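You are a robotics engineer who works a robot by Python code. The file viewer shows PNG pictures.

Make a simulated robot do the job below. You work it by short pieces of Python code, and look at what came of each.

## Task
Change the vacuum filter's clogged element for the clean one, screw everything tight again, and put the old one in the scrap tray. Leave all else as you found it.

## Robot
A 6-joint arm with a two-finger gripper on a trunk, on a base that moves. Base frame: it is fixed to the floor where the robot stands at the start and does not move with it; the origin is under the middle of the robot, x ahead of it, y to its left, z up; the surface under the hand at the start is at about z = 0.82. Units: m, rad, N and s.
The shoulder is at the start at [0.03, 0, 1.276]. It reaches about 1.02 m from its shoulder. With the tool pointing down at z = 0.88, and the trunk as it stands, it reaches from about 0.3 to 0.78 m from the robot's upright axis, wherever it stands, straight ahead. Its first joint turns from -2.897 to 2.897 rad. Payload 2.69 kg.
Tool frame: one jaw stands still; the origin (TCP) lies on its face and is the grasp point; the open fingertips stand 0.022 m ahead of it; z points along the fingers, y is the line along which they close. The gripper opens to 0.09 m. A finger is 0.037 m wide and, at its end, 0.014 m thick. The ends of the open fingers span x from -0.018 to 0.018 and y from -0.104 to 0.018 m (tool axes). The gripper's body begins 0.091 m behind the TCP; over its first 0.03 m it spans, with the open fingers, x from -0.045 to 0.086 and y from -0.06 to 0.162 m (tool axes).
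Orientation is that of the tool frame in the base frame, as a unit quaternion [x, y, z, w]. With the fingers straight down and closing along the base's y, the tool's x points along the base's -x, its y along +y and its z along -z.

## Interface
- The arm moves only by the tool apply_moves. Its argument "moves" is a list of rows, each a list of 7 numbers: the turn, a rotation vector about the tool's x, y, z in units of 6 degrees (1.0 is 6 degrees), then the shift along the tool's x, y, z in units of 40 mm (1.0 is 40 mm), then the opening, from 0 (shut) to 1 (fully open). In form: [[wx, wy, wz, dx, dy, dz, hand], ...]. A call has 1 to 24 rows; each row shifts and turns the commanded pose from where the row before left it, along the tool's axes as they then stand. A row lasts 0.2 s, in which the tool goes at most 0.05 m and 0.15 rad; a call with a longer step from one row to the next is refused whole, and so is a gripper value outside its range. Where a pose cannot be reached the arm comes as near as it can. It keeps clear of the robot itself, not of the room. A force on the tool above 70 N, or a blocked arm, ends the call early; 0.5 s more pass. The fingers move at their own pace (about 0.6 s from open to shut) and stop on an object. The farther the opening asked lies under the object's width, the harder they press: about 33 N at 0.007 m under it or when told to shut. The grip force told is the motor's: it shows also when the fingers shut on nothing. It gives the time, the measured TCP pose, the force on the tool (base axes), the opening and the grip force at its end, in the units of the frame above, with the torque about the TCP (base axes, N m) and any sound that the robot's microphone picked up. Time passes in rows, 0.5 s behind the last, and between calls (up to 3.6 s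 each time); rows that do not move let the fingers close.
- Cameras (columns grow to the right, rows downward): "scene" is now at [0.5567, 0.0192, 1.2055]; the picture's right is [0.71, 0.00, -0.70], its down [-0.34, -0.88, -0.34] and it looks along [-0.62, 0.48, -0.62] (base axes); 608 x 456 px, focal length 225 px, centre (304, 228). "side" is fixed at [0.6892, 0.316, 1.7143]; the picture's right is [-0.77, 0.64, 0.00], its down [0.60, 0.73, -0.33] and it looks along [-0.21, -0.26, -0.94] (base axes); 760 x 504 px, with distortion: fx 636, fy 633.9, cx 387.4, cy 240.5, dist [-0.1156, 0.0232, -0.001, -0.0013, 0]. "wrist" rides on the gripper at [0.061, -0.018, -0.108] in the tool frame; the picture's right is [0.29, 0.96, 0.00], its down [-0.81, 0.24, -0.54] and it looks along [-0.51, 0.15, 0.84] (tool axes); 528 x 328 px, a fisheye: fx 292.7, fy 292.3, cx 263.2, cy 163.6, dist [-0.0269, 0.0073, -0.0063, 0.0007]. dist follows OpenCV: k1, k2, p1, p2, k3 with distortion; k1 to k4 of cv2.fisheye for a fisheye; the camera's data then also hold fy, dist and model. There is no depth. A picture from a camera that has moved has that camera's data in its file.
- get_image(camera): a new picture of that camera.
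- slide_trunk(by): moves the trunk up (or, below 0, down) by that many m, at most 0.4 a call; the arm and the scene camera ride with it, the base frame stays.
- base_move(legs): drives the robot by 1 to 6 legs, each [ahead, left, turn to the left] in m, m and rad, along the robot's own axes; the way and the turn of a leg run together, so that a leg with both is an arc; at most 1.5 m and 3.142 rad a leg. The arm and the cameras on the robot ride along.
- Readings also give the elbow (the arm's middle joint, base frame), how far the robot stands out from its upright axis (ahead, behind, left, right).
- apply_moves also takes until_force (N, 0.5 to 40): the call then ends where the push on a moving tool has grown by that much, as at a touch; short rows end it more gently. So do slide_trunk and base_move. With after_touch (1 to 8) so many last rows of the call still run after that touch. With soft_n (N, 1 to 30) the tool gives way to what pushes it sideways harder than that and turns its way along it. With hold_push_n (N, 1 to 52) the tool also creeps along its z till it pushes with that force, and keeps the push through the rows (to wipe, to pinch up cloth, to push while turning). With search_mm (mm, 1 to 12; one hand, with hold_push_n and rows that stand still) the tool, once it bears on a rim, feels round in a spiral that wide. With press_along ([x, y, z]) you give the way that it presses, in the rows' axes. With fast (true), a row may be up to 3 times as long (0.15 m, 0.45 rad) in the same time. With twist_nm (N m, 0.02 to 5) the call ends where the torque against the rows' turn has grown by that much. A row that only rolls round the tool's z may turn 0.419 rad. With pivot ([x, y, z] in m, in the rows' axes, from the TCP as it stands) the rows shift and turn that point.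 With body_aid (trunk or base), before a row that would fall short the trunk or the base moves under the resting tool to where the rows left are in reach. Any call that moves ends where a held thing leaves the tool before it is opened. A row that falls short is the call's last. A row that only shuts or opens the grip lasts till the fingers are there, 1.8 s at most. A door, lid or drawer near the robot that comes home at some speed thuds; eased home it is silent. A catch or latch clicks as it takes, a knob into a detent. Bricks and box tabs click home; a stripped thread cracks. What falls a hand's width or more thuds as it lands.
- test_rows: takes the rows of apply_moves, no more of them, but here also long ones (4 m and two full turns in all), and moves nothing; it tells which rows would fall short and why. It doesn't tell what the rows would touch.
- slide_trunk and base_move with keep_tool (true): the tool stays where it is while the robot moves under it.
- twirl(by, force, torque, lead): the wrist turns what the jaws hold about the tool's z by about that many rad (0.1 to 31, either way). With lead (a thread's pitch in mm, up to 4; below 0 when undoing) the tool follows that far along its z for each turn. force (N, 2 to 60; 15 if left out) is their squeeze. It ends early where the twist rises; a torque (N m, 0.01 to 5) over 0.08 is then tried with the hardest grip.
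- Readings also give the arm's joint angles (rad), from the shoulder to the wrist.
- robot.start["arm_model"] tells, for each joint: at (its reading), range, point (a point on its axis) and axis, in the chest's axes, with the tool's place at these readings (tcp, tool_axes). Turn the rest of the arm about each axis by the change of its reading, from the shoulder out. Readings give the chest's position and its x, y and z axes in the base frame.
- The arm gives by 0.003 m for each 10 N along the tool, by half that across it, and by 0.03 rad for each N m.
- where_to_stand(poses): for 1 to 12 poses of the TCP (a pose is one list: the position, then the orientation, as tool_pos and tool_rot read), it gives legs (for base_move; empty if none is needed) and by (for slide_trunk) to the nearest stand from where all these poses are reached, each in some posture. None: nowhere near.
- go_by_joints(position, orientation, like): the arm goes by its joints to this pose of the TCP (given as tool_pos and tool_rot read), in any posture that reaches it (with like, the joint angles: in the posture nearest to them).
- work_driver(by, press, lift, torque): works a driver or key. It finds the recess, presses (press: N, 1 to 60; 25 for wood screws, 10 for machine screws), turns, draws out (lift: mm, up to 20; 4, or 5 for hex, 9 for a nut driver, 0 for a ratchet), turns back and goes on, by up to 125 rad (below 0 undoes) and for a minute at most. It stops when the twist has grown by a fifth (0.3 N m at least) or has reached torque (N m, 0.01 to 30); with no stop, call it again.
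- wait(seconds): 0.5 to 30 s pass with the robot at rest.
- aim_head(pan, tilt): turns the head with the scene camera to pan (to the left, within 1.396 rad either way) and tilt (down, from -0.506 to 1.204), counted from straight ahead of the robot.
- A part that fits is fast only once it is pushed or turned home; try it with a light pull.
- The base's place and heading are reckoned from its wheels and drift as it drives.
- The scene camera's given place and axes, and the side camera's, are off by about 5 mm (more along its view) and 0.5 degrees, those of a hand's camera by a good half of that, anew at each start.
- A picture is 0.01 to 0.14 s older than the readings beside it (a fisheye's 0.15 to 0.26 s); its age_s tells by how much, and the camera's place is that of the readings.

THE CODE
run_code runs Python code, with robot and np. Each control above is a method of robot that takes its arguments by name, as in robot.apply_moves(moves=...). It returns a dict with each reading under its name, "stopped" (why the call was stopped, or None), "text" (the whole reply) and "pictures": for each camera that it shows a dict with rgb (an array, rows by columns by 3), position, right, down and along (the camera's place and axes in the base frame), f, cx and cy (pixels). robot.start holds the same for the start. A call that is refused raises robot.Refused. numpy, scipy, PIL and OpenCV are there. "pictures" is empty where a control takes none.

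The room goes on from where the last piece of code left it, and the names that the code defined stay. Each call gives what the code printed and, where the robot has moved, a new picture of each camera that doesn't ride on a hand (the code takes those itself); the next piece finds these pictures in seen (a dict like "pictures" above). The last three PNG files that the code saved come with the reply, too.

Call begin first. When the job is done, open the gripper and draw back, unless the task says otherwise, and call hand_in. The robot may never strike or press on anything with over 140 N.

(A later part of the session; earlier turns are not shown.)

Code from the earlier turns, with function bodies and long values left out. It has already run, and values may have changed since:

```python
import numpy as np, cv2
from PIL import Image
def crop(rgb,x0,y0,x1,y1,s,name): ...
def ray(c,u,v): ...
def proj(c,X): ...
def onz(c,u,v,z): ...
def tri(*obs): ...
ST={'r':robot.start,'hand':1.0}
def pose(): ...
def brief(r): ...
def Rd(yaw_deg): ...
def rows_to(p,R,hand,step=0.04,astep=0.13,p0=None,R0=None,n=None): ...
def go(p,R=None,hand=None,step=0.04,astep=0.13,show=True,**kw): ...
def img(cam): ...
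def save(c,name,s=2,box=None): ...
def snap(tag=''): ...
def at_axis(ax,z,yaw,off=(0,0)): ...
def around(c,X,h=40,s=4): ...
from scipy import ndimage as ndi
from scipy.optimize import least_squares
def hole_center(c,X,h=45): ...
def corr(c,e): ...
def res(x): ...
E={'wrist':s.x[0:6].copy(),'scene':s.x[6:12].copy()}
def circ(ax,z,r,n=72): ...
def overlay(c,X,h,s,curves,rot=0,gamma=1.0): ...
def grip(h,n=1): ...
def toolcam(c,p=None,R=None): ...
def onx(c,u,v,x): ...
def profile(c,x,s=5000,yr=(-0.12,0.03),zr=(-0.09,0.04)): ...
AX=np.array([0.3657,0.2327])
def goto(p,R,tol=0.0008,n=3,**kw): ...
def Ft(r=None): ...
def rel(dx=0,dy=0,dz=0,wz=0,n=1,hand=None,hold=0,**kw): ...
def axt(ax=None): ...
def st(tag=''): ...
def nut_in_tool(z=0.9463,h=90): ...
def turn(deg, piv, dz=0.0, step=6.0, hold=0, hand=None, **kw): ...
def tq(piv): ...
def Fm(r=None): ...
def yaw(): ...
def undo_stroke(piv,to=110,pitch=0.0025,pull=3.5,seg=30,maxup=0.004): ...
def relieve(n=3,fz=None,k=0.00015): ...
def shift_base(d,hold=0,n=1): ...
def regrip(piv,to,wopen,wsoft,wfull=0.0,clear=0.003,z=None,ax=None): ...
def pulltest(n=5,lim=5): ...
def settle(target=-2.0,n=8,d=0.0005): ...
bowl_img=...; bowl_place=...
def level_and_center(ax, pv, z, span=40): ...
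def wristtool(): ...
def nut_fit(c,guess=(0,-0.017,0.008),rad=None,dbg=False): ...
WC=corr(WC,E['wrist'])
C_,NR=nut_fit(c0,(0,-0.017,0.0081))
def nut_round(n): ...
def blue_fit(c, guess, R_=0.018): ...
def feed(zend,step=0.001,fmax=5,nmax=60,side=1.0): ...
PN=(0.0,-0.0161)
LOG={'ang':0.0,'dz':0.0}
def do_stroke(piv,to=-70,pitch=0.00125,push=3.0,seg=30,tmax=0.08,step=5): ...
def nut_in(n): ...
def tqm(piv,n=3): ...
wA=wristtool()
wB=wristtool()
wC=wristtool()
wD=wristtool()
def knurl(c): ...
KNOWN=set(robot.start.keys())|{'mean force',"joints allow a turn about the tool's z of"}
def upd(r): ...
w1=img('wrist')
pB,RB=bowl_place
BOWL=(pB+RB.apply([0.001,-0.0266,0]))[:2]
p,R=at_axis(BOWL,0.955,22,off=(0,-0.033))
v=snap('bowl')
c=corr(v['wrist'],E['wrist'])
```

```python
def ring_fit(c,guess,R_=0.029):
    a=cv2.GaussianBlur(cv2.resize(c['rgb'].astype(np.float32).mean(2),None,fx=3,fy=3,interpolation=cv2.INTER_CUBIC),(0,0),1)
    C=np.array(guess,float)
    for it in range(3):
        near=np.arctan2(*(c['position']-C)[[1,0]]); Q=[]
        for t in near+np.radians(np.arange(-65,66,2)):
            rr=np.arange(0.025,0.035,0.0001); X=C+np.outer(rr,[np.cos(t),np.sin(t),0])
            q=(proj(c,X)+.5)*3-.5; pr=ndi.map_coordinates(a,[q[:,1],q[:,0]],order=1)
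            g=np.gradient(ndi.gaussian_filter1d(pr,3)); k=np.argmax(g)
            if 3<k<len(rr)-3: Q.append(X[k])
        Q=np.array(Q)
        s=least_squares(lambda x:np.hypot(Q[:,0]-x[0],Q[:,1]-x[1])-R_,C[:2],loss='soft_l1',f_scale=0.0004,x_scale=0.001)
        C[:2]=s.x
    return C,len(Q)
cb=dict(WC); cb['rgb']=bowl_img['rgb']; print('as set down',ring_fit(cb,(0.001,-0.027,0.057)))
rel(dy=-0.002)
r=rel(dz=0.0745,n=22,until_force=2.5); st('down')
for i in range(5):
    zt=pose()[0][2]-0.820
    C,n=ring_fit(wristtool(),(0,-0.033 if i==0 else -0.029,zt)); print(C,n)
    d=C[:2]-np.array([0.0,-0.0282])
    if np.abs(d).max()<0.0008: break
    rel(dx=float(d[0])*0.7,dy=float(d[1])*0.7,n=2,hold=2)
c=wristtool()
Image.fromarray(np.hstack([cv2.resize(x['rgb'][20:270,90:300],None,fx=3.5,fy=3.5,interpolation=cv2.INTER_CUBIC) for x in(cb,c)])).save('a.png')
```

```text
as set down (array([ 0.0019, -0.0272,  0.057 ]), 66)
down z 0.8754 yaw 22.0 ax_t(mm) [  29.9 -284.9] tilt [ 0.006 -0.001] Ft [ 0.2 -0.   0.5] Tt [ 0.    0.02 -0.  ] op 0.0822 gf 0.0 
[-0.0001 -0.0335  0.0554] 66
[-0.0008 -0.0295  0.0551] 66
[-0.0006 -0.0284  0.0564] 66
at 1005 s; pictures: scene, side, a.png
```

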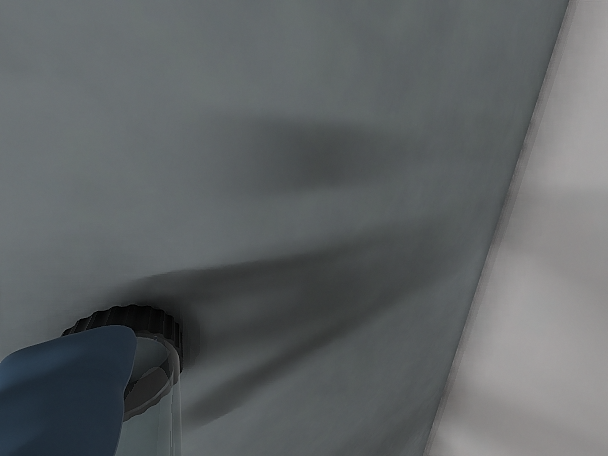

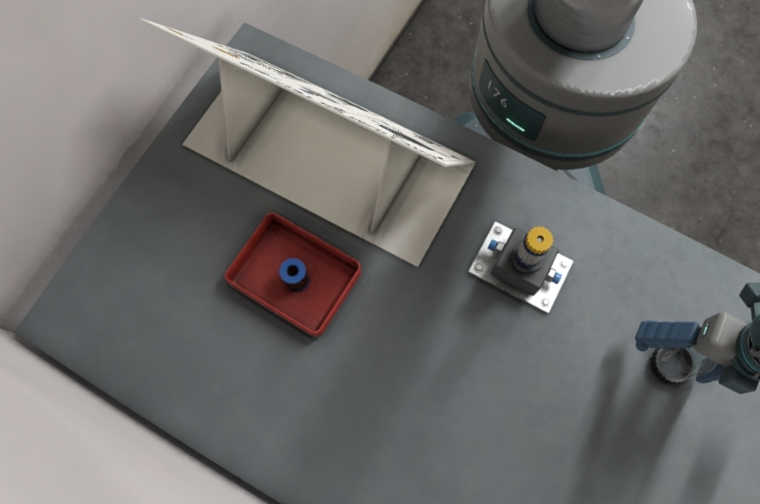

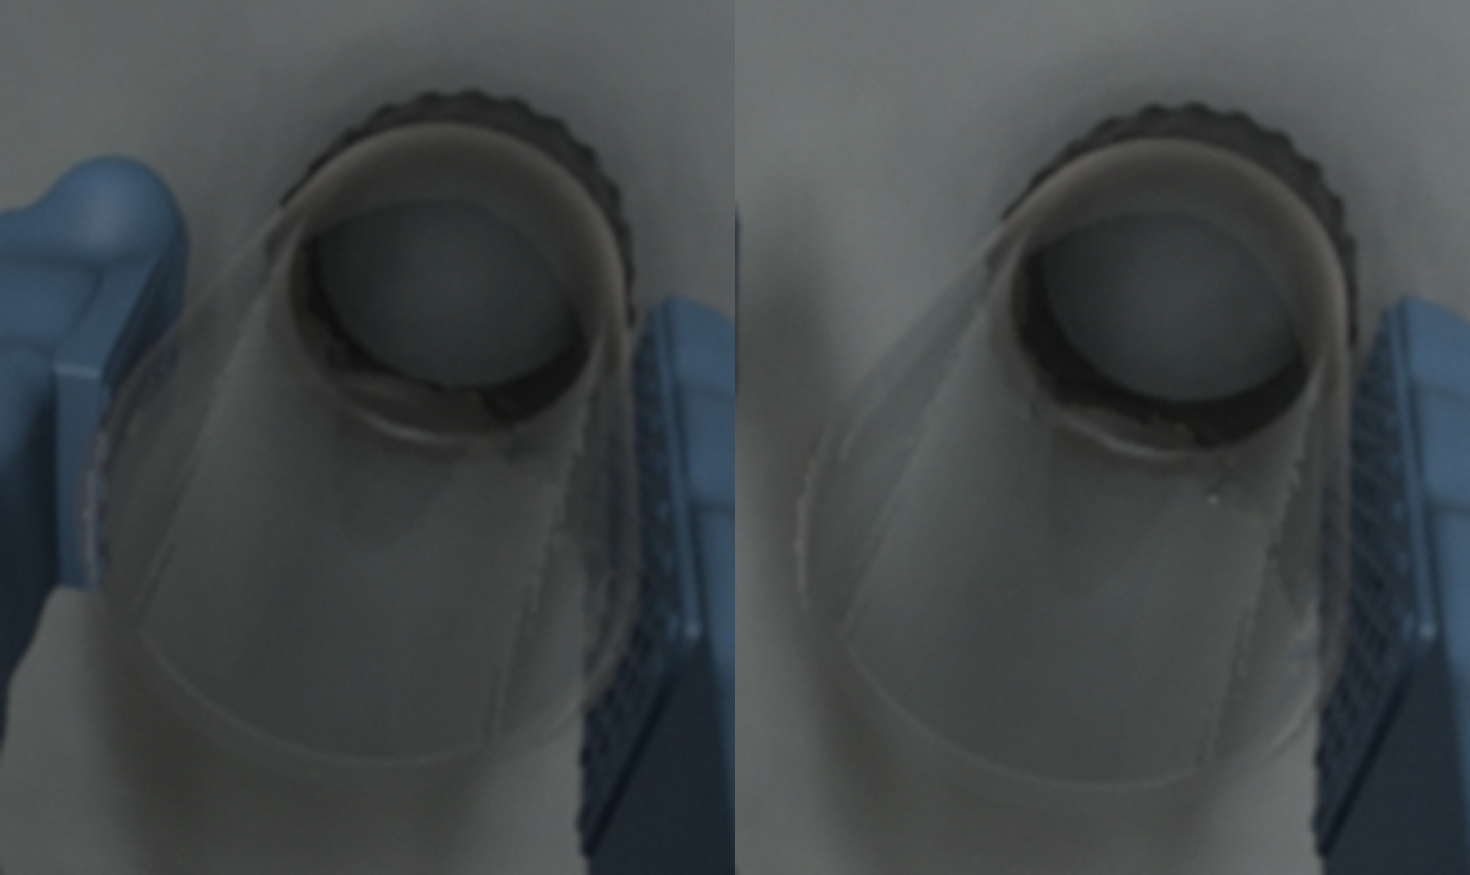

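```python
rel(dx=-0.0003,dy=-0.0007,hold=2)
for w_ in [0.068,0.063,0.059,0.055,0.0]:
    r=rel(hand=w_/0.09,n=1,hold=2); st('close %.3f'%w_)
pg,Rg=pose(); bowl_axis_t=Rg.inv().apply([0,0,-1]); ZB=pg[2]-0.820; print('axis in tool',bowl_axis_t,ZB)
r=rel(dz=-0.03,n=6); r=rel(dz=-0.145,n=6); st('up')
c=wristtool(); CB,_=ring_fit(c,(0,-0.027,ZB)); print(CB)
PB=(float(CB[0]),-0.027)
p,R=at_axis(AX,1.045,22,off=PB); r=go(p,R,step=0.025)
turn(100-yaw(),PB,step=7)
level_and_center(AX,PB,1.03,span=30)
level_and_center(AX,PB,1.025,span=30)
turn(110-yaw(),PB,step=5); st('above')
c2=wristtool(); print(ring_fit(c2,(0,-0.027,ZB)))
save(c,'a.png'); save(c2,'b.png')
```

```text
close 0.068 z 0.8746 yaw 22.0 ax_t(mm) [  30.5 -279. ] tilt [ 0.004 -0.001] Ft [ 0.8 -0.1 -0.1] Tt [ 0.02 -0.01 -0.02] op 0.0686 gf 0.1 
close 0.063 z 0.8748 yaw 22.1 ax_t(mm) [  31.6 -279. ] tilt [ 0.003 -0.004] Ft [ 0.5  0.6 -0.2] Tt [-0.02  0.01 -0.  ] op 0.0631 gf 0.1 
close 0.059 z 0.8747 yaw 22.0 ax_t(mm) [  30.7 -279.2] tilt [-0.003 -0.005] Ft [ 0.1 -0.8  0.6] Tt [-0.01  0.04  0.03] op 0.0602 gf 4.0 
close 0.055 z 0.8748 yaw 22.1 ax_t(mm) [  31.5 -279. ] tilt [ 0.004 -0.001] Ft [ 0.2 -0.5  0.1] Tt [-0.01 -0.   -0.06] op 0.0594 gf 19.6 
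close 0.000 z 0.8752 yaw 22.1 ax_t(mm) [  30.8 -279.9] tilt [ 0.003 -0.004] Ft [-0.4  0.5 -0.5] Tt [ 0.01  0.01 -0.02] op 0.0587 gf 31.4 
axis in tool [0.0012 0.0043 1.    ] 0.05520000000000003
up z 1.0496 yaw 22.1 ax_t(mm) [  30.6 -278. ] tilt [ 0.002 -0.002] Ft [ 0.1 -0.2  0.3] Tt [ 0.01  0.02 -0.03] op 0.0587 gf 31.4 
[ 0.0008 -0.0269  0.0552]
t 1016.8 pos [0.3547, 0.2589, 1.0458] yaw 22.1 z [ 0.0016  0.0023 -1.    ] F [-0.7, 0.1, -0.6] T [0.01, 0.03, 0.03] op 0.0587 gf 31.5 q [-0.674, 0.122, 0.0, 2.086, 0.0, 0.93, 0.288]  
centre corr [  0.4  -1.1 -15.2] tilt [-0.0035  0.0005]
centre corr [-1.  -0.1 -6. ] tilt [0.0011 0.0003]
above z 1.0249 yaw 109.8 ax_t(mm) [  2.2 -27.9] tilt [-0.003 -0.   ] Ft [0.4 0.3 0.1] Tt [-0.    0.03  0.04] op 0.0587 gf 31.4 
(array([ 0.0006, -0.0267,  0.0552]), 66)
at 1029 s; pictures: scene, side, a.png, b.png
```

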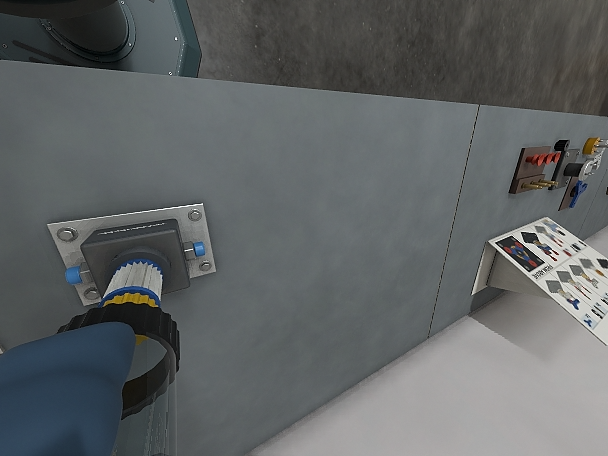

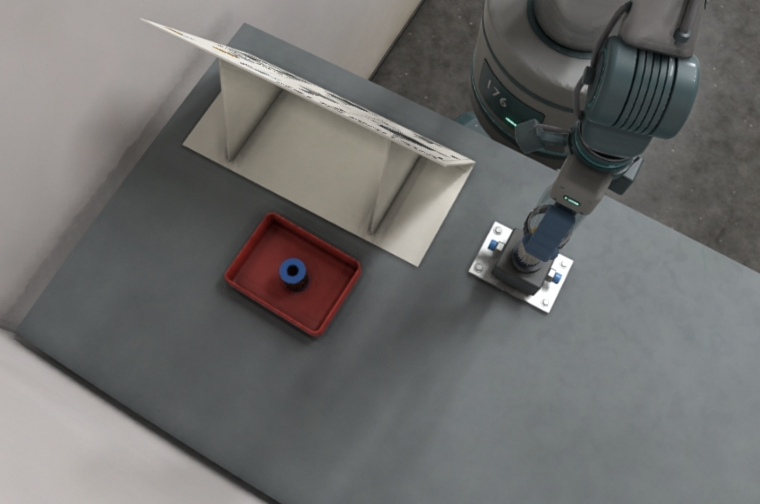

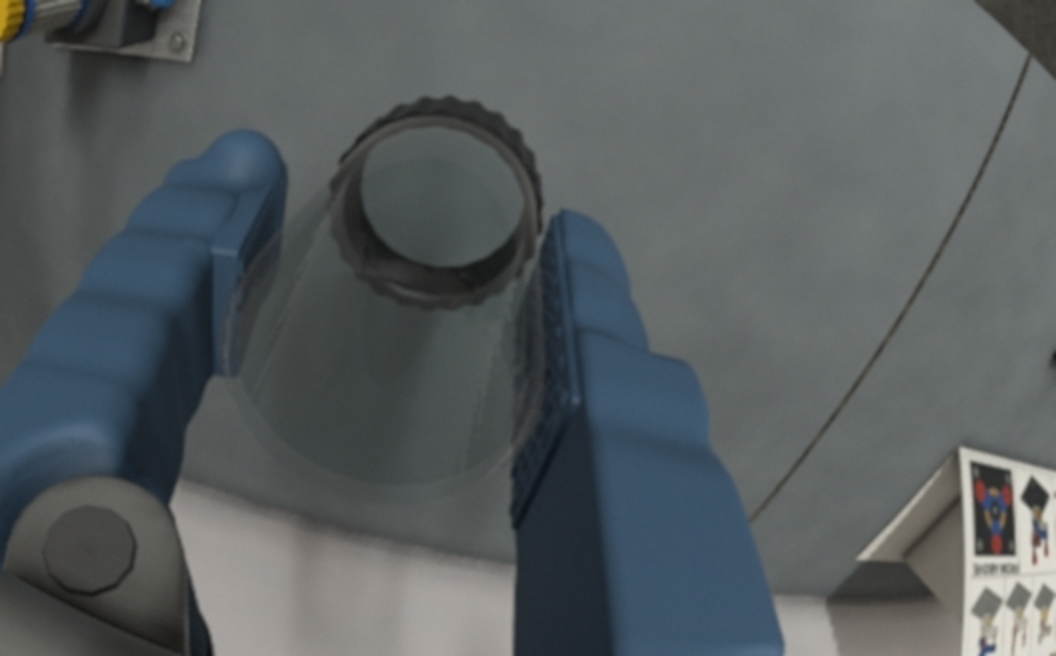

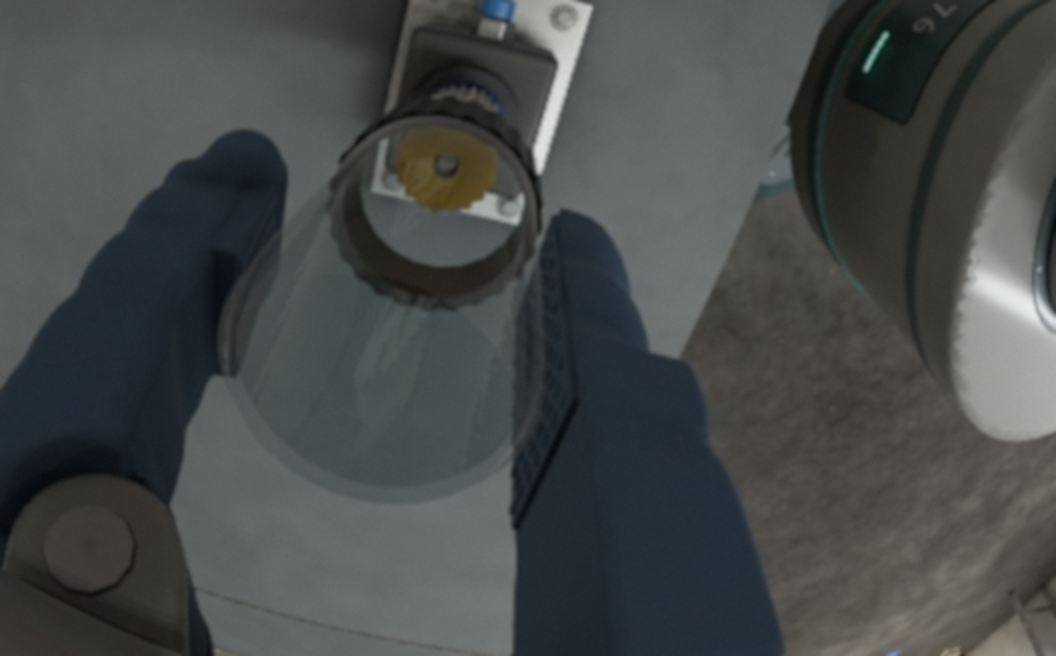

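```python
r=rel(dz=0.04,n=16,until_force=2.5); st('down')
if not r['stopped']: r=rel(dz=0.04,n=16,until_force=2.5); st('down')
if not r['stopped']:
    turn(-12,PB,step=6)
    level_and_center(AX,PB,0.944,span=24)
    turn(110-yaw(),PB,step=5); rel(hold=3); st('ready')
    print(feed(0.924,step=0.001,fmax=2.5,side=0.8))
save(img('wrist'),'a.png')
```

```text
down z 0.9846 yaw 109.8 ax_t(mm) [  2.9 -26.8] tilt [-0.006 -0.001] Ft [-0.   0.1  1.4] Tt [-0.01  0.01 -0.01] op 0.0587 gf 31.8 
down z 0.9446 yaw 109.8 ax_t(mm) [  2.4 -27.5] tilt [-0.003 -0.   ] Ft [-0.1  0.4  0.7] Tt [-0.01 -0.01  0.01] op 0.0587 gf 31.9 
centre corr [ 1.1 -1.  -0.5] tilt [-0.0002 -0.0012]
ready z 0.9465 yaw 109.8 ax_t(mm) [ -0.3 -27.1] tilt [ 0.    -0.003] Ft [0.4 0.6 1. ] Tt [-0.03 -0.01  0.01] op 0.0587 gf 31.3 
feed Fm=[ 0.  -0.1  0.4] z 0.9437 yaw 109.8 ax_t(mm) [ -0.1 -27.1] tilt [ 0.    -0.003] Ft [-0.1 -0.   0.9] Tt [-0.05  0.02 -0.  ] op 0.0587 gf 31.1 
feed Fm=[ 0.2 -0.2  0.8] z 0.9421 yaw 109.8 ax_t(mm) [  0.9 -26.5] tilt [ 0.    -0.003] Ft [ 0.7 -0.5  1.1] Tt [ 0.    0.   -0.01] op 0.0585 gf 31.9 
feed Fm=[ 0.3 -0.1  0.7] z 0.9412 yaw 109.8 ax_t(mm) [  2.4 -28.6] tilt [ 0.002 -0.004] Ft [0.7 0.4 1.2] Tt [-0.04 -0.   -0.  ] op 0.0585 gf 31.6 
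feed Fm=[0.3 0.  0.4] z 0.9406 yaw 109.8 ax_t(mm) [  1. -27.] tilt [ 0.002 -0.004] Ft [-0.  -0.5 -0.4] Tt [-0.03  0.03  0.03] op 0.0585 gf 31.1 
feed Fm=[0.3 0.2 0.2] z 0.9392 yaw 109.8 ax_t(mm) [  1.5 -26.4] tilt [ 0.002 -0.004] Ft [-1.1 -0.3  1.2] Tt [-0.03  0.02 -0.01] op 0.0585 gf 31.2 
feed Fm=[0.1 0.2 0.7] z 0.9377 yaw 109.8 ax_t(mm) [  0.2 -26.8] tilt [ 0.    -0.003] Ft [-0.4 -0.5  0.3] Tt [-0.01  0.01 -0.  ] op 0.0585 gf 31.0 
feed Fm=[ 0.1 -0.4  0.7] z 0.9374 yaw 109.8 ax_t(mm) [  1.2 -25.7] tilt [ 0.    -0.003] Ft [ 0.  -0.1  0.2] Tt [-0.02 -0.02  0.01] op 0.0585 gf 30.8 
feed Fm=[-0.1  0.   1. ] z 0.9361 yaw 109.8 ax_t(mm) [  0.4 -26.3] tilt [ 0.    -0.003] Ft [ 0.2 -1.   0.6] Tt [-0.05  0.03  0.01] op 0.0585 gf 31.5 
feed Fm=[-0.3 -0.2  0.5] z 0.9358 yaw 109.8 ax_t(mm) [  0.1 -26.5] tilt [ 0.    -0.003] Ft [-0.8 -0.4  0.7] Tt [-0.02 -0.03 -0.  ] op 0.0585 gf 31.6 
feed Fm=[-0.3 -0.6  0.6] z 0.9340 yaw 109.8 ax_t(mm) [  0.3 -26.6] tilt [ 0.    -0.003] Ft [-0.3 -1.4  1.1] Tt [-0.01 -0.01 -0.02] op 0.0585 gf 31.5 
feed Fm=[-0.9 -0.2  0.5] z 0.9319 yaw 109.8 ax_t(mm) [  0.7 -26.4] tilt [ 0.    -0.003] Ft [-1.6 -0.3  0.9] Tt [ 0.   -0.06 -0.07] op 0.0585 gf 31.0 
feed Fm=[-0.1 -0.2  0.9] z 0.9314 yaw 109.8 ax_t(mm) [  0.  -27.3] tilt [ 0.002 -0.001] Ft [-0.7 -1.5  0. ] Tt [ 0.06 -0.04 -0.05] op 0.0585 gf 30.6 
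feed Fm=[-0.  -0.3  0.3] z 0.9309 yaw 109.8 ax_t(mm) [  0.9 -26.2] tilt [ 0.    -0.003] Ft [-0.2 -0.2  0.4] Tt [-0.03 -0.    0.04] op 0.0585 gf 31.6 
feed Fm=[ 0.2 -2.   0.9] z 0.9304 yaw 109.6 ax_t(mm) [  1.3 -26.6] tilt [ 0.002 -0.004] Ft [ 0.5 -1.6  0.7] Tt [ 0.11  0.02 -0.01] op 0.0585 gf 31.5 
feed Fm=[ 2.2 -2.5 -1. ] z 0.9287 yaw 109.6 ax_t(mm) [  0.8 -26.1] tilt [-0.002 -0.003] Ft [ 2.1 -2.1 -0.9] Tt [-0.05 -0.04  0.03] op 0.0585 gf 31.5 
feed Fm=[-0.8 -0.1 -3.1] z 0.9287 yaw 109.8 ax_t(mm) [  0.8 -26.1] tilt [-0.002 -0.003] Ft [-1.2  0.3 -3.5] Tt [-0.08 -0.01 -0.01] op 0.0585 gf 31.3 
blocked
at 1058 s; pictures: scene, side, a.png
```

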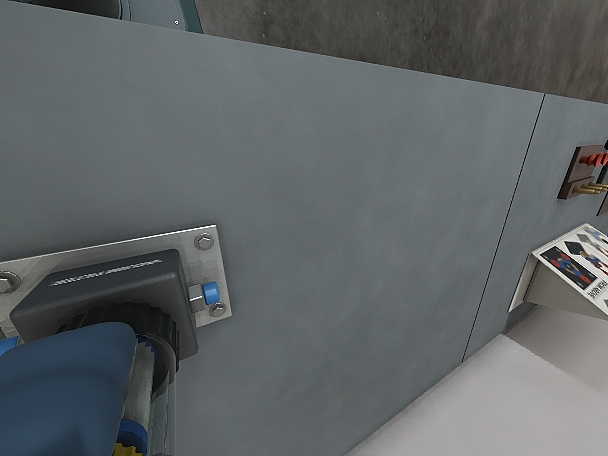

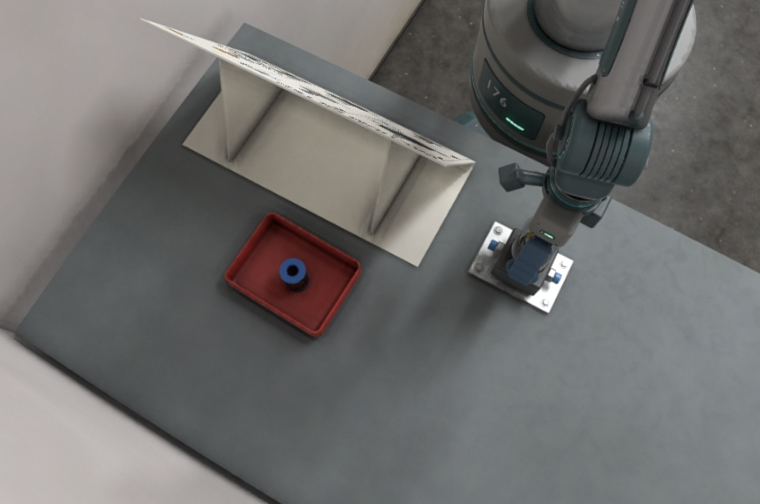

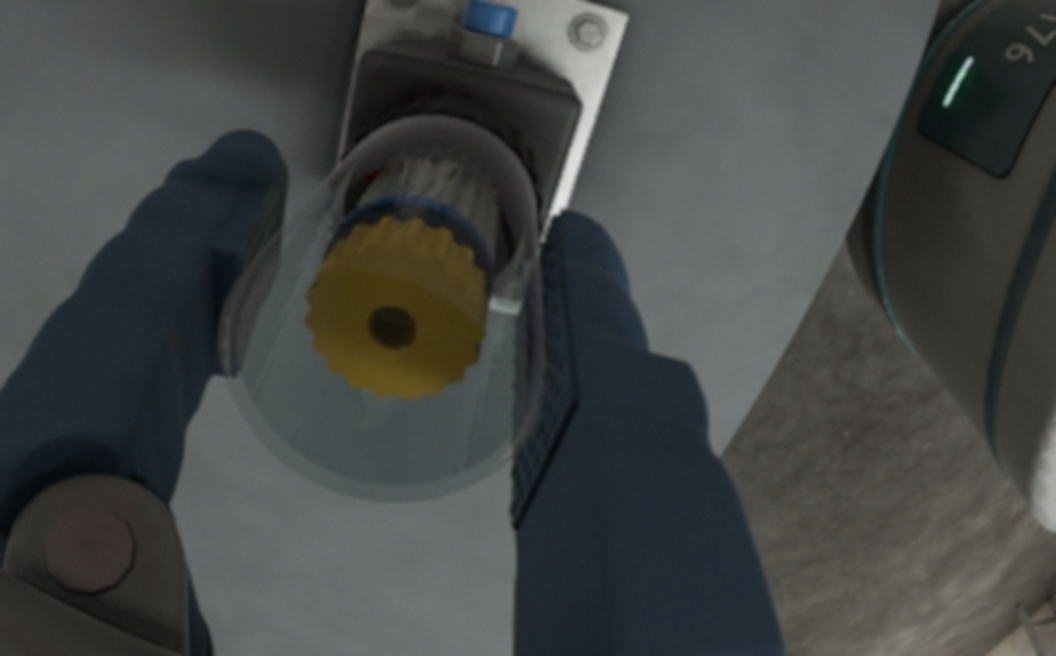

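```python
LOG={'ang':0.0,'dz':0.0}
PB=(0.0007,-0.0266)
s_=do_stroke(PB,pitch=0.002,push=3.0,seg=20,tmax=0.15); print(s_)
relieve()
print('free' if pulltest(n=6,lim=4) else 'caught')
```

```text
a=20 T=-0.02 Fm=[ 0.6  0.  -6.1] z 0.9290 yaw 90.2 ax_t(mm) [  1.6 -26.8] tilt [-0.003 -0.003] Ft [-0.1 -1.3 -6.4] Tt [-0.01  0.01 -0.02] op 0.0585 gf 30.6 
a=40 T=-0.03 Fm=[-0.7  2.9 -3.7] z 0.9297 yaw 70.0 ax_t(mm) [  0.9 -26.7] tilt [-0.003  0.   ] Ft [ 0.6  2.5 -3.5] Tt [ 0.03 -0.04 -0.01] op 0.0585 gf 31.0 
a=60 T=0.04 Fm=[-1.9  0.9 -0.1] z 0.9300 yaw 50.1 ax_t(mm) [  0.3 -26.6] tilt [-0.003  0.001] Ft [-3.   1.4 -1.2] Tt [ 0.02 -0.03 -0.04] op 0.0585 gf 31.1 
a=80 T=-0.05 Fm=[-1.5  2.6 -3.9] z 0.9285 yaw 30.0 ax_t(mm) [  0.9 -26.6] tilt [-0.002  0.001] Ft [-1.9  3.4 -3.6] Tt [-0.02 -0.02 -0.1 ] op 0.0585 gf 30.9 
a=100 T=-0.00 Fm=[ 2.   1.2 -7.2] z 0.9286 yaw 10.0 ax_t(mm) [  1.4 -26.2] tilt [-0.002  0.004] Ft [ 0.9  1.6 -5.8] Tt [-0.03 -0.04  0.02] op 0.0585 gf 31.6 
a=120 T=0.03 Fm=[-0.4 -0.7 -1. ] z 0.9292 yaw -10.0 ax_t(mm) [  2.2 -26.3] tilt [-0.002  0.002] Ft [-1.  -1.7 -1. ] Tt [-0.06 -0.06 -0.  ] op 0.0585 gf 31.3 
a=140 T=-0.03 Fm=[-0.4  1.3 -0.8] z 0.9292 yaw -30.0 ax_t(mm) [  0.3 -27.8] tilt [0.001 0.004] Ft [ 0.2 -0.1 -0.9] Tt [-0.05 -0.02 -0.02] op 0.0585 gf 31.0 
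a=160 T=-0.05 Fm=[ 2.6  1.7 -0.9] z 0.9274 yaw -50.2 ax_t(mm) [  0.8 -26.1] tilt [0.002 0.004] Ft [ 4.1  1.6 -0.9] Tt [-0.03  0.02  0.06] op 0.0585 gf 31.0 
a=180 T=-0.00 Fm=[-0.3 -1.3 -1.2] z 0.9292 yaw -69.6 ax_t(mm) [  0.2 -27.5] tilt [0.003 0.   ] Ft [-0.6 -1.2 -0.9] Tt [-0.06 -0.02 -0.02] op 0.0585 gf 31.7 
end
pull Fm=[ 1.7 -1.5  2. ] z 0.9292 yaw -69.6 ax_t(mm) [  0.2 -27.5] tilt [0.003 0.   ] Ft [ 1.6 -1.2  1.8] Tt [-0.07  0.03  0.03] op 0.0585 gf 31.1 
pull Fm=[ 2.5 -1.2  5.4] z 0.9292 yaw -69.6 ax_t(mm) [  0.2 -27.5] tilt [0.003 0.   ] Ft [1.9 0.1 4.7] Tt [-0.12 -0.    0.04] op 0.0585 gf 31.1 
caught
at 1074 s; pictures: scene, side
```

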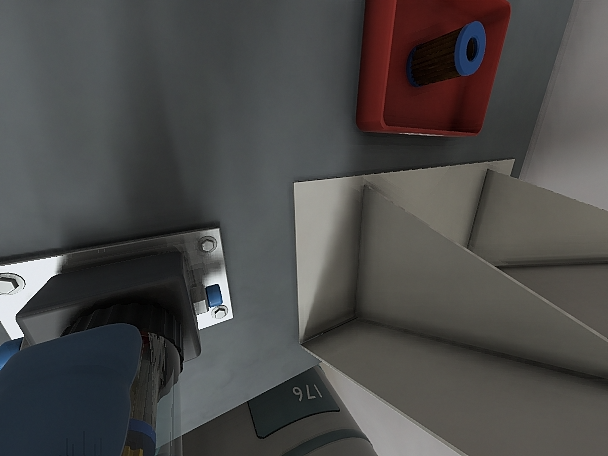

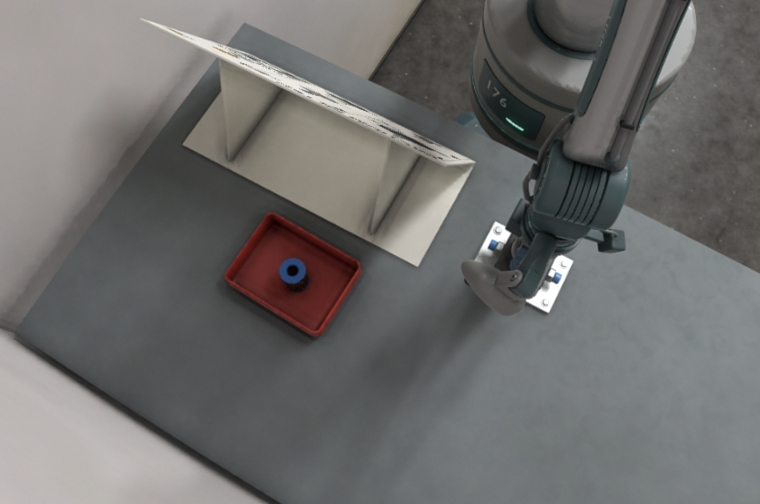

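```python
rel(dz=0.0012,hold=3)
PB=(0.0,-0.0268)
for k in range(4):
    z=0.9205+0.002*max(1080-LOG['ang'],0)/360
    if not regrip(PB,110,0.078,0.057,z=z): break
    s_=do_stroke(PB,pitch=0.002,push=1.0,seg=45 if LOG['ang']<700 else 30,tmax=0.12,step=6)
    if s_!='end': print(s_); break
save(img('wrist'),'a.png')
```

```text
recentre [ 0.5  1.5 -2.1] tilt [0.0005 0.0023]
soft z 0.9268 yaw 109.8 ax_t(mm) [  0.5 -26.9] tilt [-0.     0.003] Ft [2.1 0.1 0.7] Tt [0.05 0.01 0.03] op 0.0591 gf 12.4 
grip z 0.9268 yaw 109.8 ax_t(mm) [  0.6 -26.7] tilt [-0.002  0.001] Ft [-1.3  0.9 -0.2] Tt [ 0.   -0.01  0.01] op 0.059 gf 30.2 
a=225 T=-0.04 Fm=[ 0.7  2.3 -0.1] z 0.9247 yaw 64.8 ax_t(mm) [  0.5 -24.8] tilt [-0.001  0.002] Ft [2.2 2.7 0.8] Tt [ 0.04 -0.11  0.02] op 0.059 gf 30.3 
a=270 T=-0.04 Fm=[ 1.5 -2.3 -0.5] z 0.9246 yaw 19.7 ax_t(mm) [  1.3 -26.7] tilt [-0.     0.002] Ft [ 1.7 -2.5 -1.3] Tt [ 0.   -0.06  0.01] op 0.059 gf 30.4 
a=315 T=-0.01 Fm=[ 1.5 -1.9 -1.1] z 0.9242 yaw -25.4 ax_t(mm) [  0.2 -28.3] tilt [0.002 0.002] Ft [ 1.8 -1.8 -1.2] Tt [-0.05  0.    0.04] op 0.059 gf 30.7 
a=359 T=-0.03 Fm=[ 3.  -2.1 -0.1] z 0.9238 yaw -69.9 ax_t(mm) [  0.7 -26.9] tilt [ 0.002 -0.001] Ft [ 3.3 -3.1 -0.5] Tt [-0.05  0.02  0.06] op 0.059 gf 30.7 
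recentre [ 0.  -0.4 -0.6] tilt [-0.0002  0.0014]
soft z 0.9240 yaw 109.6 ax_t(mm) [  0.1 -26.5] tilt [-0.002  0.001] Ft [ 2.6 -3.4 -0.2] Tt [ 0.01 -0.01 -0.  ] op 0.0595 gf 13.1 
grip z 0.9240 yaw 109.6 ax_t(mm) [  0.1 -26.3] tilt [-0.002  0.001] Ft [-1.   0.7  0.2] Tt [ 0.01 -0.02 -0.01] op 0.0589 gf 30.6 
a=404 T=-0.04 Fm=[-2.2 -1.9 -0.1] z 0.9243 yaw 64.8 ax_t(mm) [ -0.2 -26.8] tilt [-0.001  0.002] Ft [-1.5 -2.6 -0.1] Tt [ 0.   -0.01 -0.08] op 0.0589 gf 30.5 
a=449 T=-0.02 Fm=[ 2.2  2.  -0.2] z 0.9237 yaw 19.7 ax_t(mm) [  0.8 -28.2] tilt [0.004 0.003] Ft [ 1.6  1.4 -0.7] Tt [-0.02 -0.04  0.02] op 0.0589 gf 30.4 
a=494 T=-0.07 Fm=[ 3.6  2.1 -1. ] z 0.9240 yaw -25.4 ax_t(mm) [ -0. -27.] tilt [0.002 0.002] Ft [ 3.7  2.4 -1.2] Tt [-0.08 -0.04  0.03] op 0.0589 gf 30.2 
a=539 T=-0.03 Fm=[ 3.6 -1.1 -1.2] z 0.9232 yaw -69.9 ax_t(mm) [  0.3 -26.6] tilt [0. 0.] Ft [ 2.8 -1.8 -0.7] Tt [-0.06 -0.    0.05] op 0.0589 gf 30.9 
recentre [-0.1  0.  -0.4] tilt [0.0025 0.0001]
soft z 0.9236 yaw 110.1 ax_t(mm) [  1.6 -26.1] tilt [ 0. -0.] Ft [-2. -2.  0.] Tt [ 0.02 -0.02  0.  ] op 0.0598 gf 12.6 
grip z 0.9236 yaw 110.1 ax_t(mm) [  1.6 -25.9] tilt [ 0. -0.] Ft [-1.7  0.9 -1.2] Tt [-0.01 -0.    0.01] op 0.0587 gf 30.2 
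a=584 T=-0.03 Fm=[-1.6 -2.2  0.2] z 0.9229 yaw 65.3 ax_t(mm) [  0.8 -27.2] tilt [0. 0.] Ft [-2.1 -2.6  0.3] Tt [-0.03 -0.05 -0.08] op 0.0587 gf 30.1 
a=629 T=-0.01 Fm=[-0.   1.3 -2.8] z 0.9230 yaw 20.3 ax_t(mm) [  0.5 -26.2] tilt [0. 0.] Ft [-1.   1.  -3.2] Tt [ 0.01 -0.01 -0.04] op 0.0587 gf 30.7 
a=674 T=-0.02 Fm=[-3.  -1.2 -0.9] z 0.9232 yaw -24.8 ax_t(mm) [  0.7 -27.5] tilt [0.002 0.002] Ft [-3.7 -1.9 -0.4] Tt [-0.07 -0.01 -0.12] op 0.0587 gf 30.7 
a=719 T=-0.00 Fm=[-0.6 -2.4 -1.2] z 0.9223 yaw -69.8 ax_t(mm) [  0.8 -26.7] tilt [0.001 0.002] Ft [-0.6 -2.6 -0.9] Tt [-0.08  0.04 -0.02] op 0.0587 gf 30.6 
recentre [-0.3  0.  -0.2] tilt [-0.002   0.0016]
soft z 0.9225 yaw 110.1 ax_t(mm) [ -0.6 -26.3] tilt [-0.001 -0.002] Ft [ 2.1 -2.9 -0.6] Tt [ 0.02 -0.03 -0.02] op 0.0596 gf 13.1 
grip z 0.9225 yaw 110.1 ax_t(mm) [ -0.7 -26. ] tilt [-0.003 -0.   ] Ft [-2.4  0.4 -0.5] Tt [ 0.05  0.01 -0.01] op 0.0589 gf 30.4 
a=749 T=0.00 Fm=[-1.6  2.9 -0.8] z 0.9225 yaw 80.0 ax_t(mm) [ -0.9 -26.9] tilt [-0.003  0.   ] Ft [-1.9  2.8 -1.3] Tt [ 0.04 -0.06 -0.05] op 0.0589 gf 30.5 
a=779 T=-0.05 Fm=[ 2.4  1.3 -0.2] z 0.9229 yaw 49.7 ax_t(mm) [ -0.6 -26.7] tilt [-0.001  0.002] Ft [ 2.6  0.9 -0.6] Tt [ 0.   -0.12  0.02] op 0.0589 gf 30.5 
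a=809 T=-0.05 Fm=[2.2 1.8 0.2] z 0.9212 yaw 20.0 ax_t(mm) [  1.4 -27.1] tilt [-0.002 -0.   ] Ft [ 2.3  1.9 -0.4] Tt [-0.06 -0.06  0.01] op 0.0589 gf 30.7 
a=839 T=-0.08 Fm=[ 5.4  6.6 -0.5] z 0.9205 yaw -10.3 ax_t(mm) [ -0.2 -27. ] tilt [0. 0.] Ft [6.2 7.8 0.9] Tt [ 0.02 -0.03  0.09] op 0.0589 gf 29.6 
a=869 T=0.02 Fm=[ 2.2  2.2 -0.4] z 0.9215 yaw -40.2 ax_t(mm) [ -1.7 -28.3] tilt [0.001 0.002] Ft [ 1.5  2.3 -0.3] Tt [-0.    0.01  0.06] op 0.0589 gf 30.2 
a=899 T=-0.03 Fm=[ 3.6  0.6 -3.3] z 0.9200 yaw -69.9 ax_t(mm) [ -1.8 -27.2] tilt [ 0.003 -0.002] Ft [ 4.2  0.5 -4.2] Tt [ 0.   -0.01  0.08] op 0.0589 gf 30.6
at 1182 s; pictures: scene, side, a.png
```

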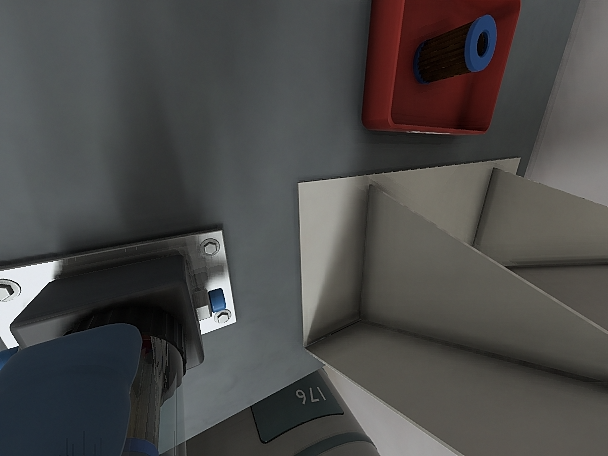

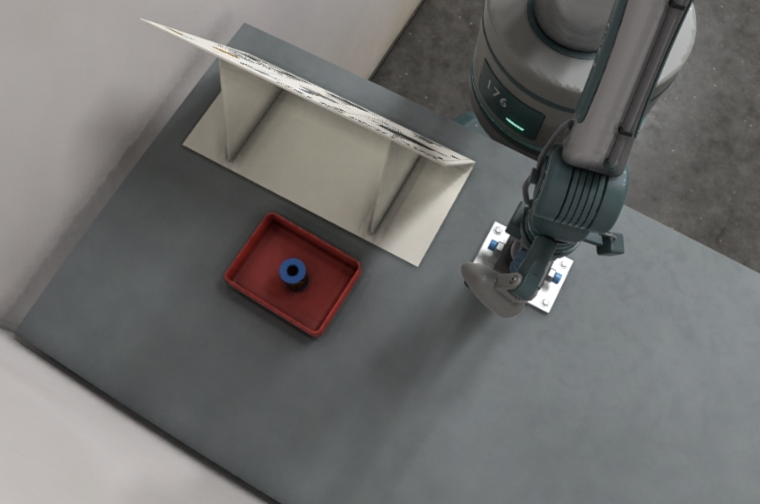

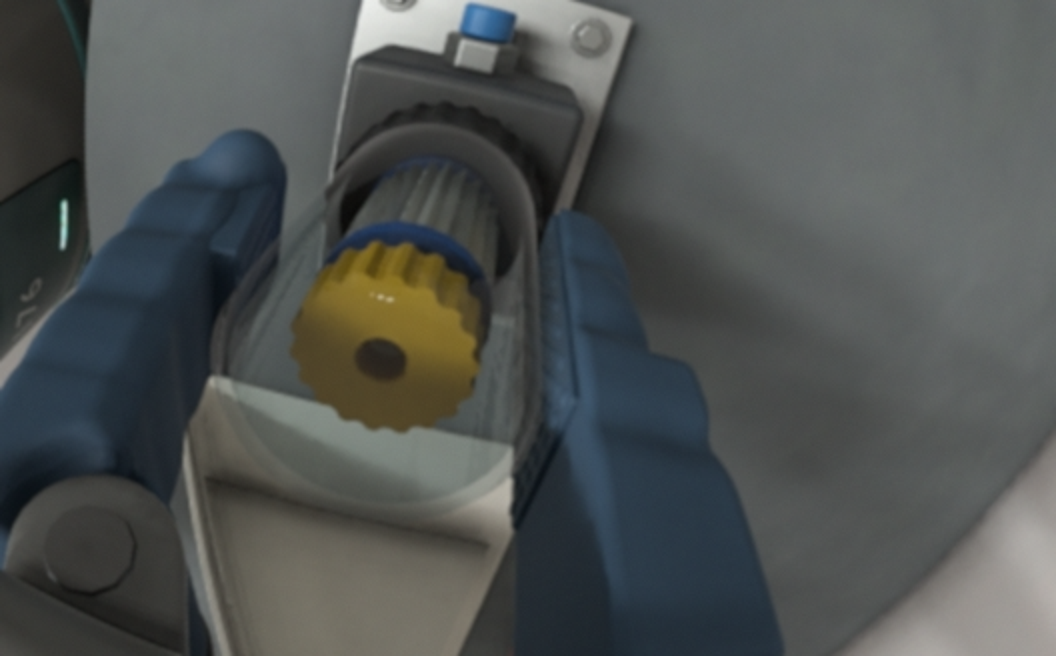

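```python
def final(piv,target,pitch):
    T=0
    while yaw()>-66:
        d=10 if -T<0.1 else (4 if -T<0.3 else 2.5)
        f=Ft()[0]; c=np.clip(f*0.00008,-0.0005,0.0005)*(np.abs(f)>3)
        if c.any(): rel(dx=float(c[0]),dy=float(c[1]),dz=float(c[2]))
        r=turn(-d,piv,dz=-pitch*d/360,step=max(d/2,1.25)); LOG['ang']+=d
        T=tq(piv); st('a=%.0f T=%.2f'%(LOG['ang'],T))
        if r['stopped']: return 'stop'
        if -T>target: return 'tight'
    return 'end'
regrip(PB,110,0.078,0.057,z=0.9212)
s_=final(PB,0.5,0.002); print(s_)
if s_=='end':
    regrip(PB,70,0.078,0.057,z=0.920)
    wA=wristtool()
    s_=final(PB,0.5,0.002); print(s_)
save(img('wrist'),'a.png')
```

```text
recentre [ 0.  -1.4  0.2] tilt [ 0.0036 -0.0014]
soft z 0.9210 yaw 110.0 ax_t(mm) [  0.4 -25.4] tilt [-0.003  0.007] Ft [-1.2 -2.3  0. ] Tt [ 0.05  0.01 -0.01] op 0.0597 gf 13.3 
grip z 0.9220 yaw 110.0 ax_t(mm) [  1.1 -25.5] tilt [-0.007  0.005] Ft [-2.1  1.5 -0.4] Tt [ 0.05 -0.03 -0.01] op 0.0588 gf 30.0 
a=909 T=-0.01 z 0.9217 yaw 100.2 ax_t(mm) [  0.5 -26.1] tilt [-0.002  0.007] Ft [-4.9  1.8 -0.4] Tt [ 0.04 -0.03 -0.14] op 0.0588 gf 30.8 
a=919 T=-0.02 z 0.9215 yaw 89.8 ax_t(mm) [ -0.6 -26.8] tilt [-0.001  0.007] Ft [-3.   0.9 -1.2] Tt [ 0.06 -0.04 -0.1 ] op 0.0588 gf 30.4 
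a=929 T=-0.08 z 0.9229 yaw 80.1 ax_t(mm) [  0.2 -26.6] tilt [-0.001  0.007] Ft [ 1.7 -1.1 -1.4] Tt [ 0.02 -0.1  -0.03] op 0.0588 gf 29.8 
a=939 T=-0.02 z 0.9219 yaw 69.5 ax_t(mm) [  0.4 -26.8] tilt [0.001 0.006] Ft [ 1.9  1.3 -1.3] Tt [ 0.01 -0.05  0.03] op 0.0588 gf 31.1 
a=949 T=-0.01 z 0.9220 yaw 60.1 ax_t(mm) [  0.6 -27.5] tilt [0.003 0.006] Ft [ 0.8  1.2 -1. ] Tt [-0.02 -0.07  0.01] op 0.0588 gf 30.7 
a=959 T=-0.10 z 0.9217 yaw 49.8 ax_t(mm) [  1.8 -26.4] tilt [0.002 0.005] Ft [ 2.7 -2.4  0.2] Tt [-0.09 -0.2  -0.03] op 0.0588 gf 30.7 
a=963 T=-0.06 z 0.9207 yaw 45.6 ax_t(mm) [  1.2 -27.3] tilt [0.    0.004] Ft [ 0.6 -4.  -0.2] Tt [-0.05 -0.38 -0.04] op 0.0588 gf 30.2 
a=973 T=-0.04 z 0.9209 yaw 35.6 ax_t(mm) [  1.  -26.7] tilt [0.004 0.006] Ft [-0.5 -0.2 -0.4] Tt [ 0.   -0.43 -0.05] op 0.0588 gf 30.3 
a=983 T=-0.01 z 0.9224 yaw 25.7 ax_t(mm) [  1.  -26.3] tilt [0.005 0.003] Ft [-1.7 -2.  -0.8] Tt [-0.04 -0.29 -0.06] op 0.0588 gf 31.1 
a=993 T=-0.04 z 0.9207 yaw 16.0 ax_t(mm) [  0.  -26.9] tilt [0.003 0.005] Ft [-0.4 -4.  -1. ] Tt [-0.05 -0.38 -0.05] op 0.0588 gf 30.6 
a=1003 T=-0.08 z 0.9201 yaw 6.0 ax_t(mm) [  0.2 -26.3] tilt [0.008 0.002] Ft [ 0.6  0.6 -1.4] Tt [-0.04 -0.4  -0.06] op 0.0588 gf 30.6 
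a=1013 T=-0.02 z 0.9200 yaw -4.2 ax_t(mm) [  1.1 -28.4] tilt [0.006 0.002] Ft [-3.4  1.   0. ] Tt [-0.07 -0.36 -0.11] op 0.0588 gf 30.2 
a=1023 T=-0.03 z 0.9212 yaw -14.5 ax_t(mm) [ -0.1 -27.6] tilt [0.006 0.001] Ft [0.8 2.5 4.5] Tt [-0.08 -0.32 -0.01] op 0.0588 gf 30.7 
a=1033 T=-0.07 z 0.9201 yaw -24.4 ax_t(mm) [  0.1 -27.3] tilt [ 0.008 -0.002] Ft [ 3.8 -0.3 -0.9] Tt [-0.07 -0.37  0.03] op 0.0588 gf 30.5 
a=1043 T=-0.05 z 0.9206 yaw -34.2 ax_t(mm) [ -0.4 -27.6] tilt [ 0.008 -0.002] Ft [ 1.7 -2.7 -0. ] Tt [-0.13 -0.3  -0.01] op 0.0588 gf 30.0 
a=1053 T=-0.02 z 0.9204 yaw -44.4 ax_t(mm) [  1.2 -26.9] tilt [ 0.006 -0.002] Ft [ 1.2 -2.3  0.3] Tt [-0.1  -0.28  0.01] op 0.0588 gf 30.2 
a=1063 T=-0.17 z 0.9191 yaw -54.0 ax_t(mm) [  0.5 -27.6] tilt [ 0.004 -0.002] Ft [ 1.5 -2.6 -0.8] Tt [-0.07 -0.31 -0.13] op 0.0588 gf 30.5 
a=1067 T=-0.23 z 0.9204 yaw -57.8 ax_t(mm) [  0.1 -26.5] tilt [ 0.004 -0.002] Ft [ 3.  -2.3  0.4] Tt [-0.04 -0.28 -0.15] op 0.0588 gf 30.5 
a=1071 T=-0.27 z 0.9204 yaw -61.8 ax_t(mm) [  0.8 -27.4] tilt [ 0.003 -0.002] Ft [ 2.4 -1.7  0.3] Tt [-0.06 -0.36 -0.21] op 0.0588 gf 30.8 
a=1075 T=-0.32 z 0.9201 yaw -65.5 ax_t(mm) [  0.5 -27.2] tilt [ 0.003 -0.002] Ft [ 2.9 -1.1  1. ] Tt [-0.07 -0.36 -0.24] op 0.0588 gf 31.1 
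a=1077 T=-0.31 z 0.9201 yaw -68.2 ax_t(mm) [ -0.5 -26.8] tilt [ 0.005 -0.003] Ft [ 1.6 -2.6  1. ] Tt [-0.03 -0.23 -0.27] op 0.0588 gf 30.0 
end
recentre [-0.7 -1.1 -1.2] tilt [-0.0053  0.005 ]
soft z 0.9205 yaw 70.2 ax_t(mm) [  0.5 -26.6] tilt [0. 0.] Ft [-1.4 -5.3 -0.2] Tt [ 0.04 -0.01  0.  ] op 0.0601 gf 13.0 
grip z 0.9205 yaw 70.2 ax_t(mm) [  0.5 -26.2] tilt [0. 0.] Ft [ 0.8  1.3 -0.7] Tt [ 0.03 -0.04  0.01] op 0.0593 gf 30.2 
a=1087 T=-0.42 z 0.9204 yaw 60.9 ax_t(mm) [ -1.3 -26.5] tilt [-0.002 -0.001] Ft [ 5.4  0.2 -3.8] Tt [-0.16 -0.08 -0.28] op 0.0586 gf 27.7 
a=1090 T=-0.58 z 0.9203 yaw 58.3 ax_t(mm) [ -2.  -26.3] tilt [-0.002 -0.005] Ft [ 7.3 -0.3 -3.3] Tt [-0.17 -0.05 -0.38] op 0.0573 gf 31.2 
tight
at 1241 s; pictures: scene, side, a.png
```

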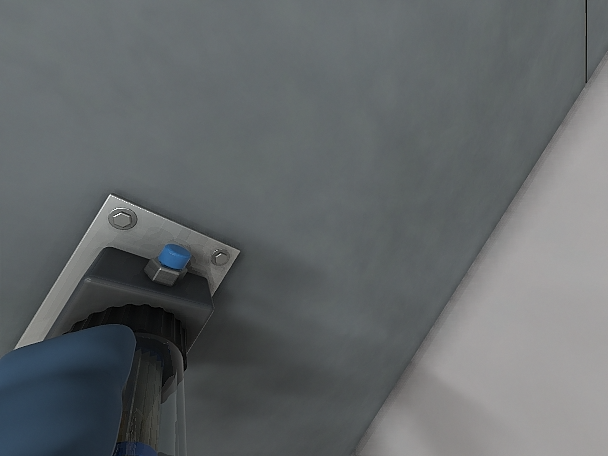

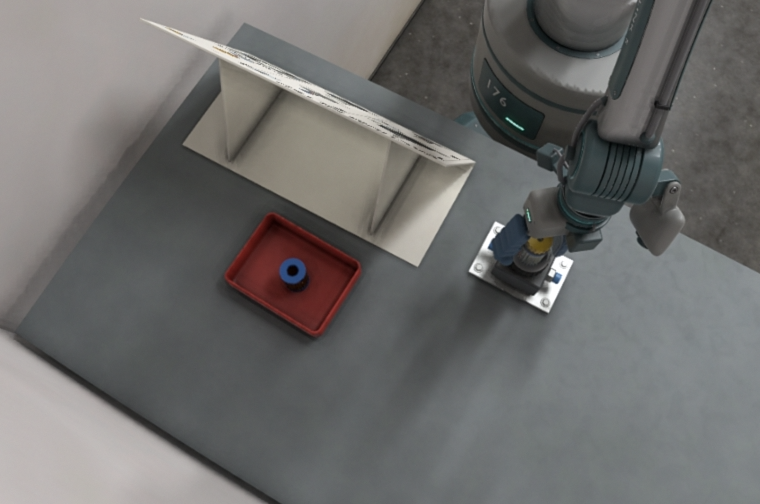

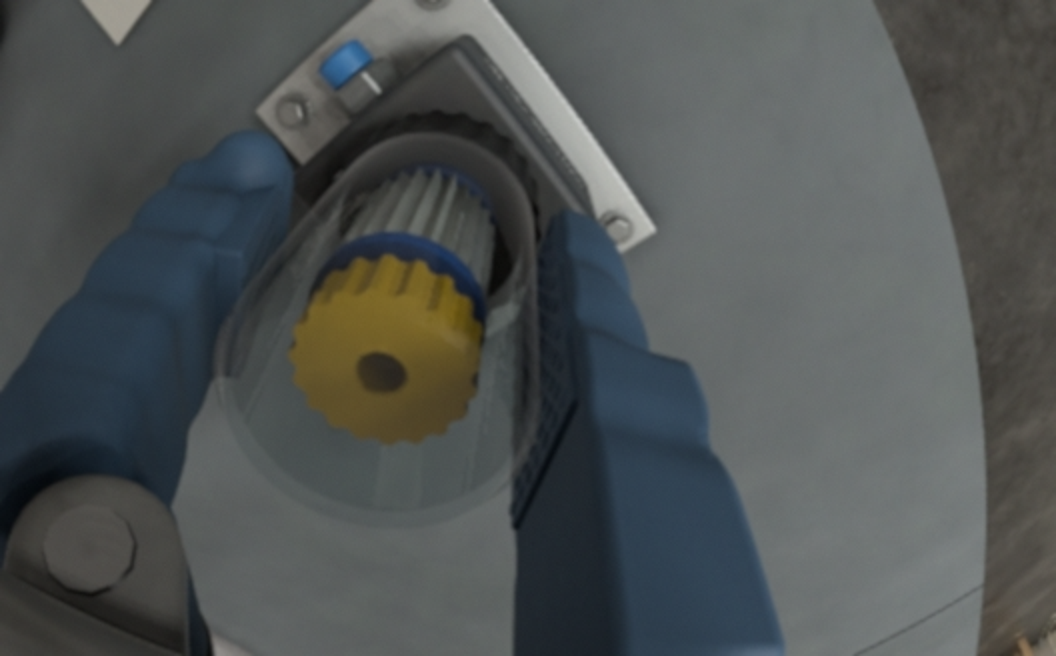

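```python
rel(hand=0.078/0.09,hold=2); st('open')
regrip(PB,22,0.078,0.057,z=0.9195)
wA=wristtool(); sA=img('scene')
for i in range(6):
    r=turn(-1.2,PB,step=1.2); T=tq(PB); st('T=%.2f'%T)
    if r['stopped'] or -T>0.5: break
wB=wristtool(); sB=img('scene')
Image.fromarray(np.hstack([(255*(cv2.resize(x['rgb'][20:150,150:290],None,fx=5,fy=5,interpolation=cv2.INTER_CUBIC)/255.)**0.6).astype(np.uint8) for x in(wA,wB)])).save('a.png')
```

```text
open z 0.9196 yaw 58.3 ax_t(mm) [ -2.  -27.1] tilt [-0.002 -0.005] Ft [-0.5  0.2  0.2] Tt [-0.03  0.01 -0.01] op 0.0784 gf 0.1 
recentre [-0.   0.5 -1. ] tilt [-0.0007 -0.0016]
soft z 0.9188 yaw 21.7 ax_t(mm) [  0.3 -27.5] tilt [-0.002 -0.   ] Ft [ 2.   2.4 -0.8] Tt [-0.04  0.    0.04] op 0.0592 gf 9.0 
grip z 0.9188 yaw 21.9 ax_t(mm) [  0.3 -27.4] tilt [0.002 0.002] Ft [ 2.1  1.6 -0.6] Tt [-0.06 -0.07 -0.11] op 0.0582 gf 28.9 
T=-0.49 z 0.9188 yaw 21.8 ax_t(mm) [  0.4 -27.3] tilt [0.002 0.002] Ft [ 1.2  2.4 -0.7] Tt [ 0.02 -0.07 -0.46] op 0.0582 gf 29.2 
T=-1.40 z 0.9188 yaw 21.8 ax_t(mm) [  0.4 -27.3] tilt [0.002 0.002] Ft [ 2.6  2.7 -0.5] Tt [-0.02 -0.01 -1.33] op 0.0582 gf 29.4
at 1256 s; pictures: scene, side, a.png
```

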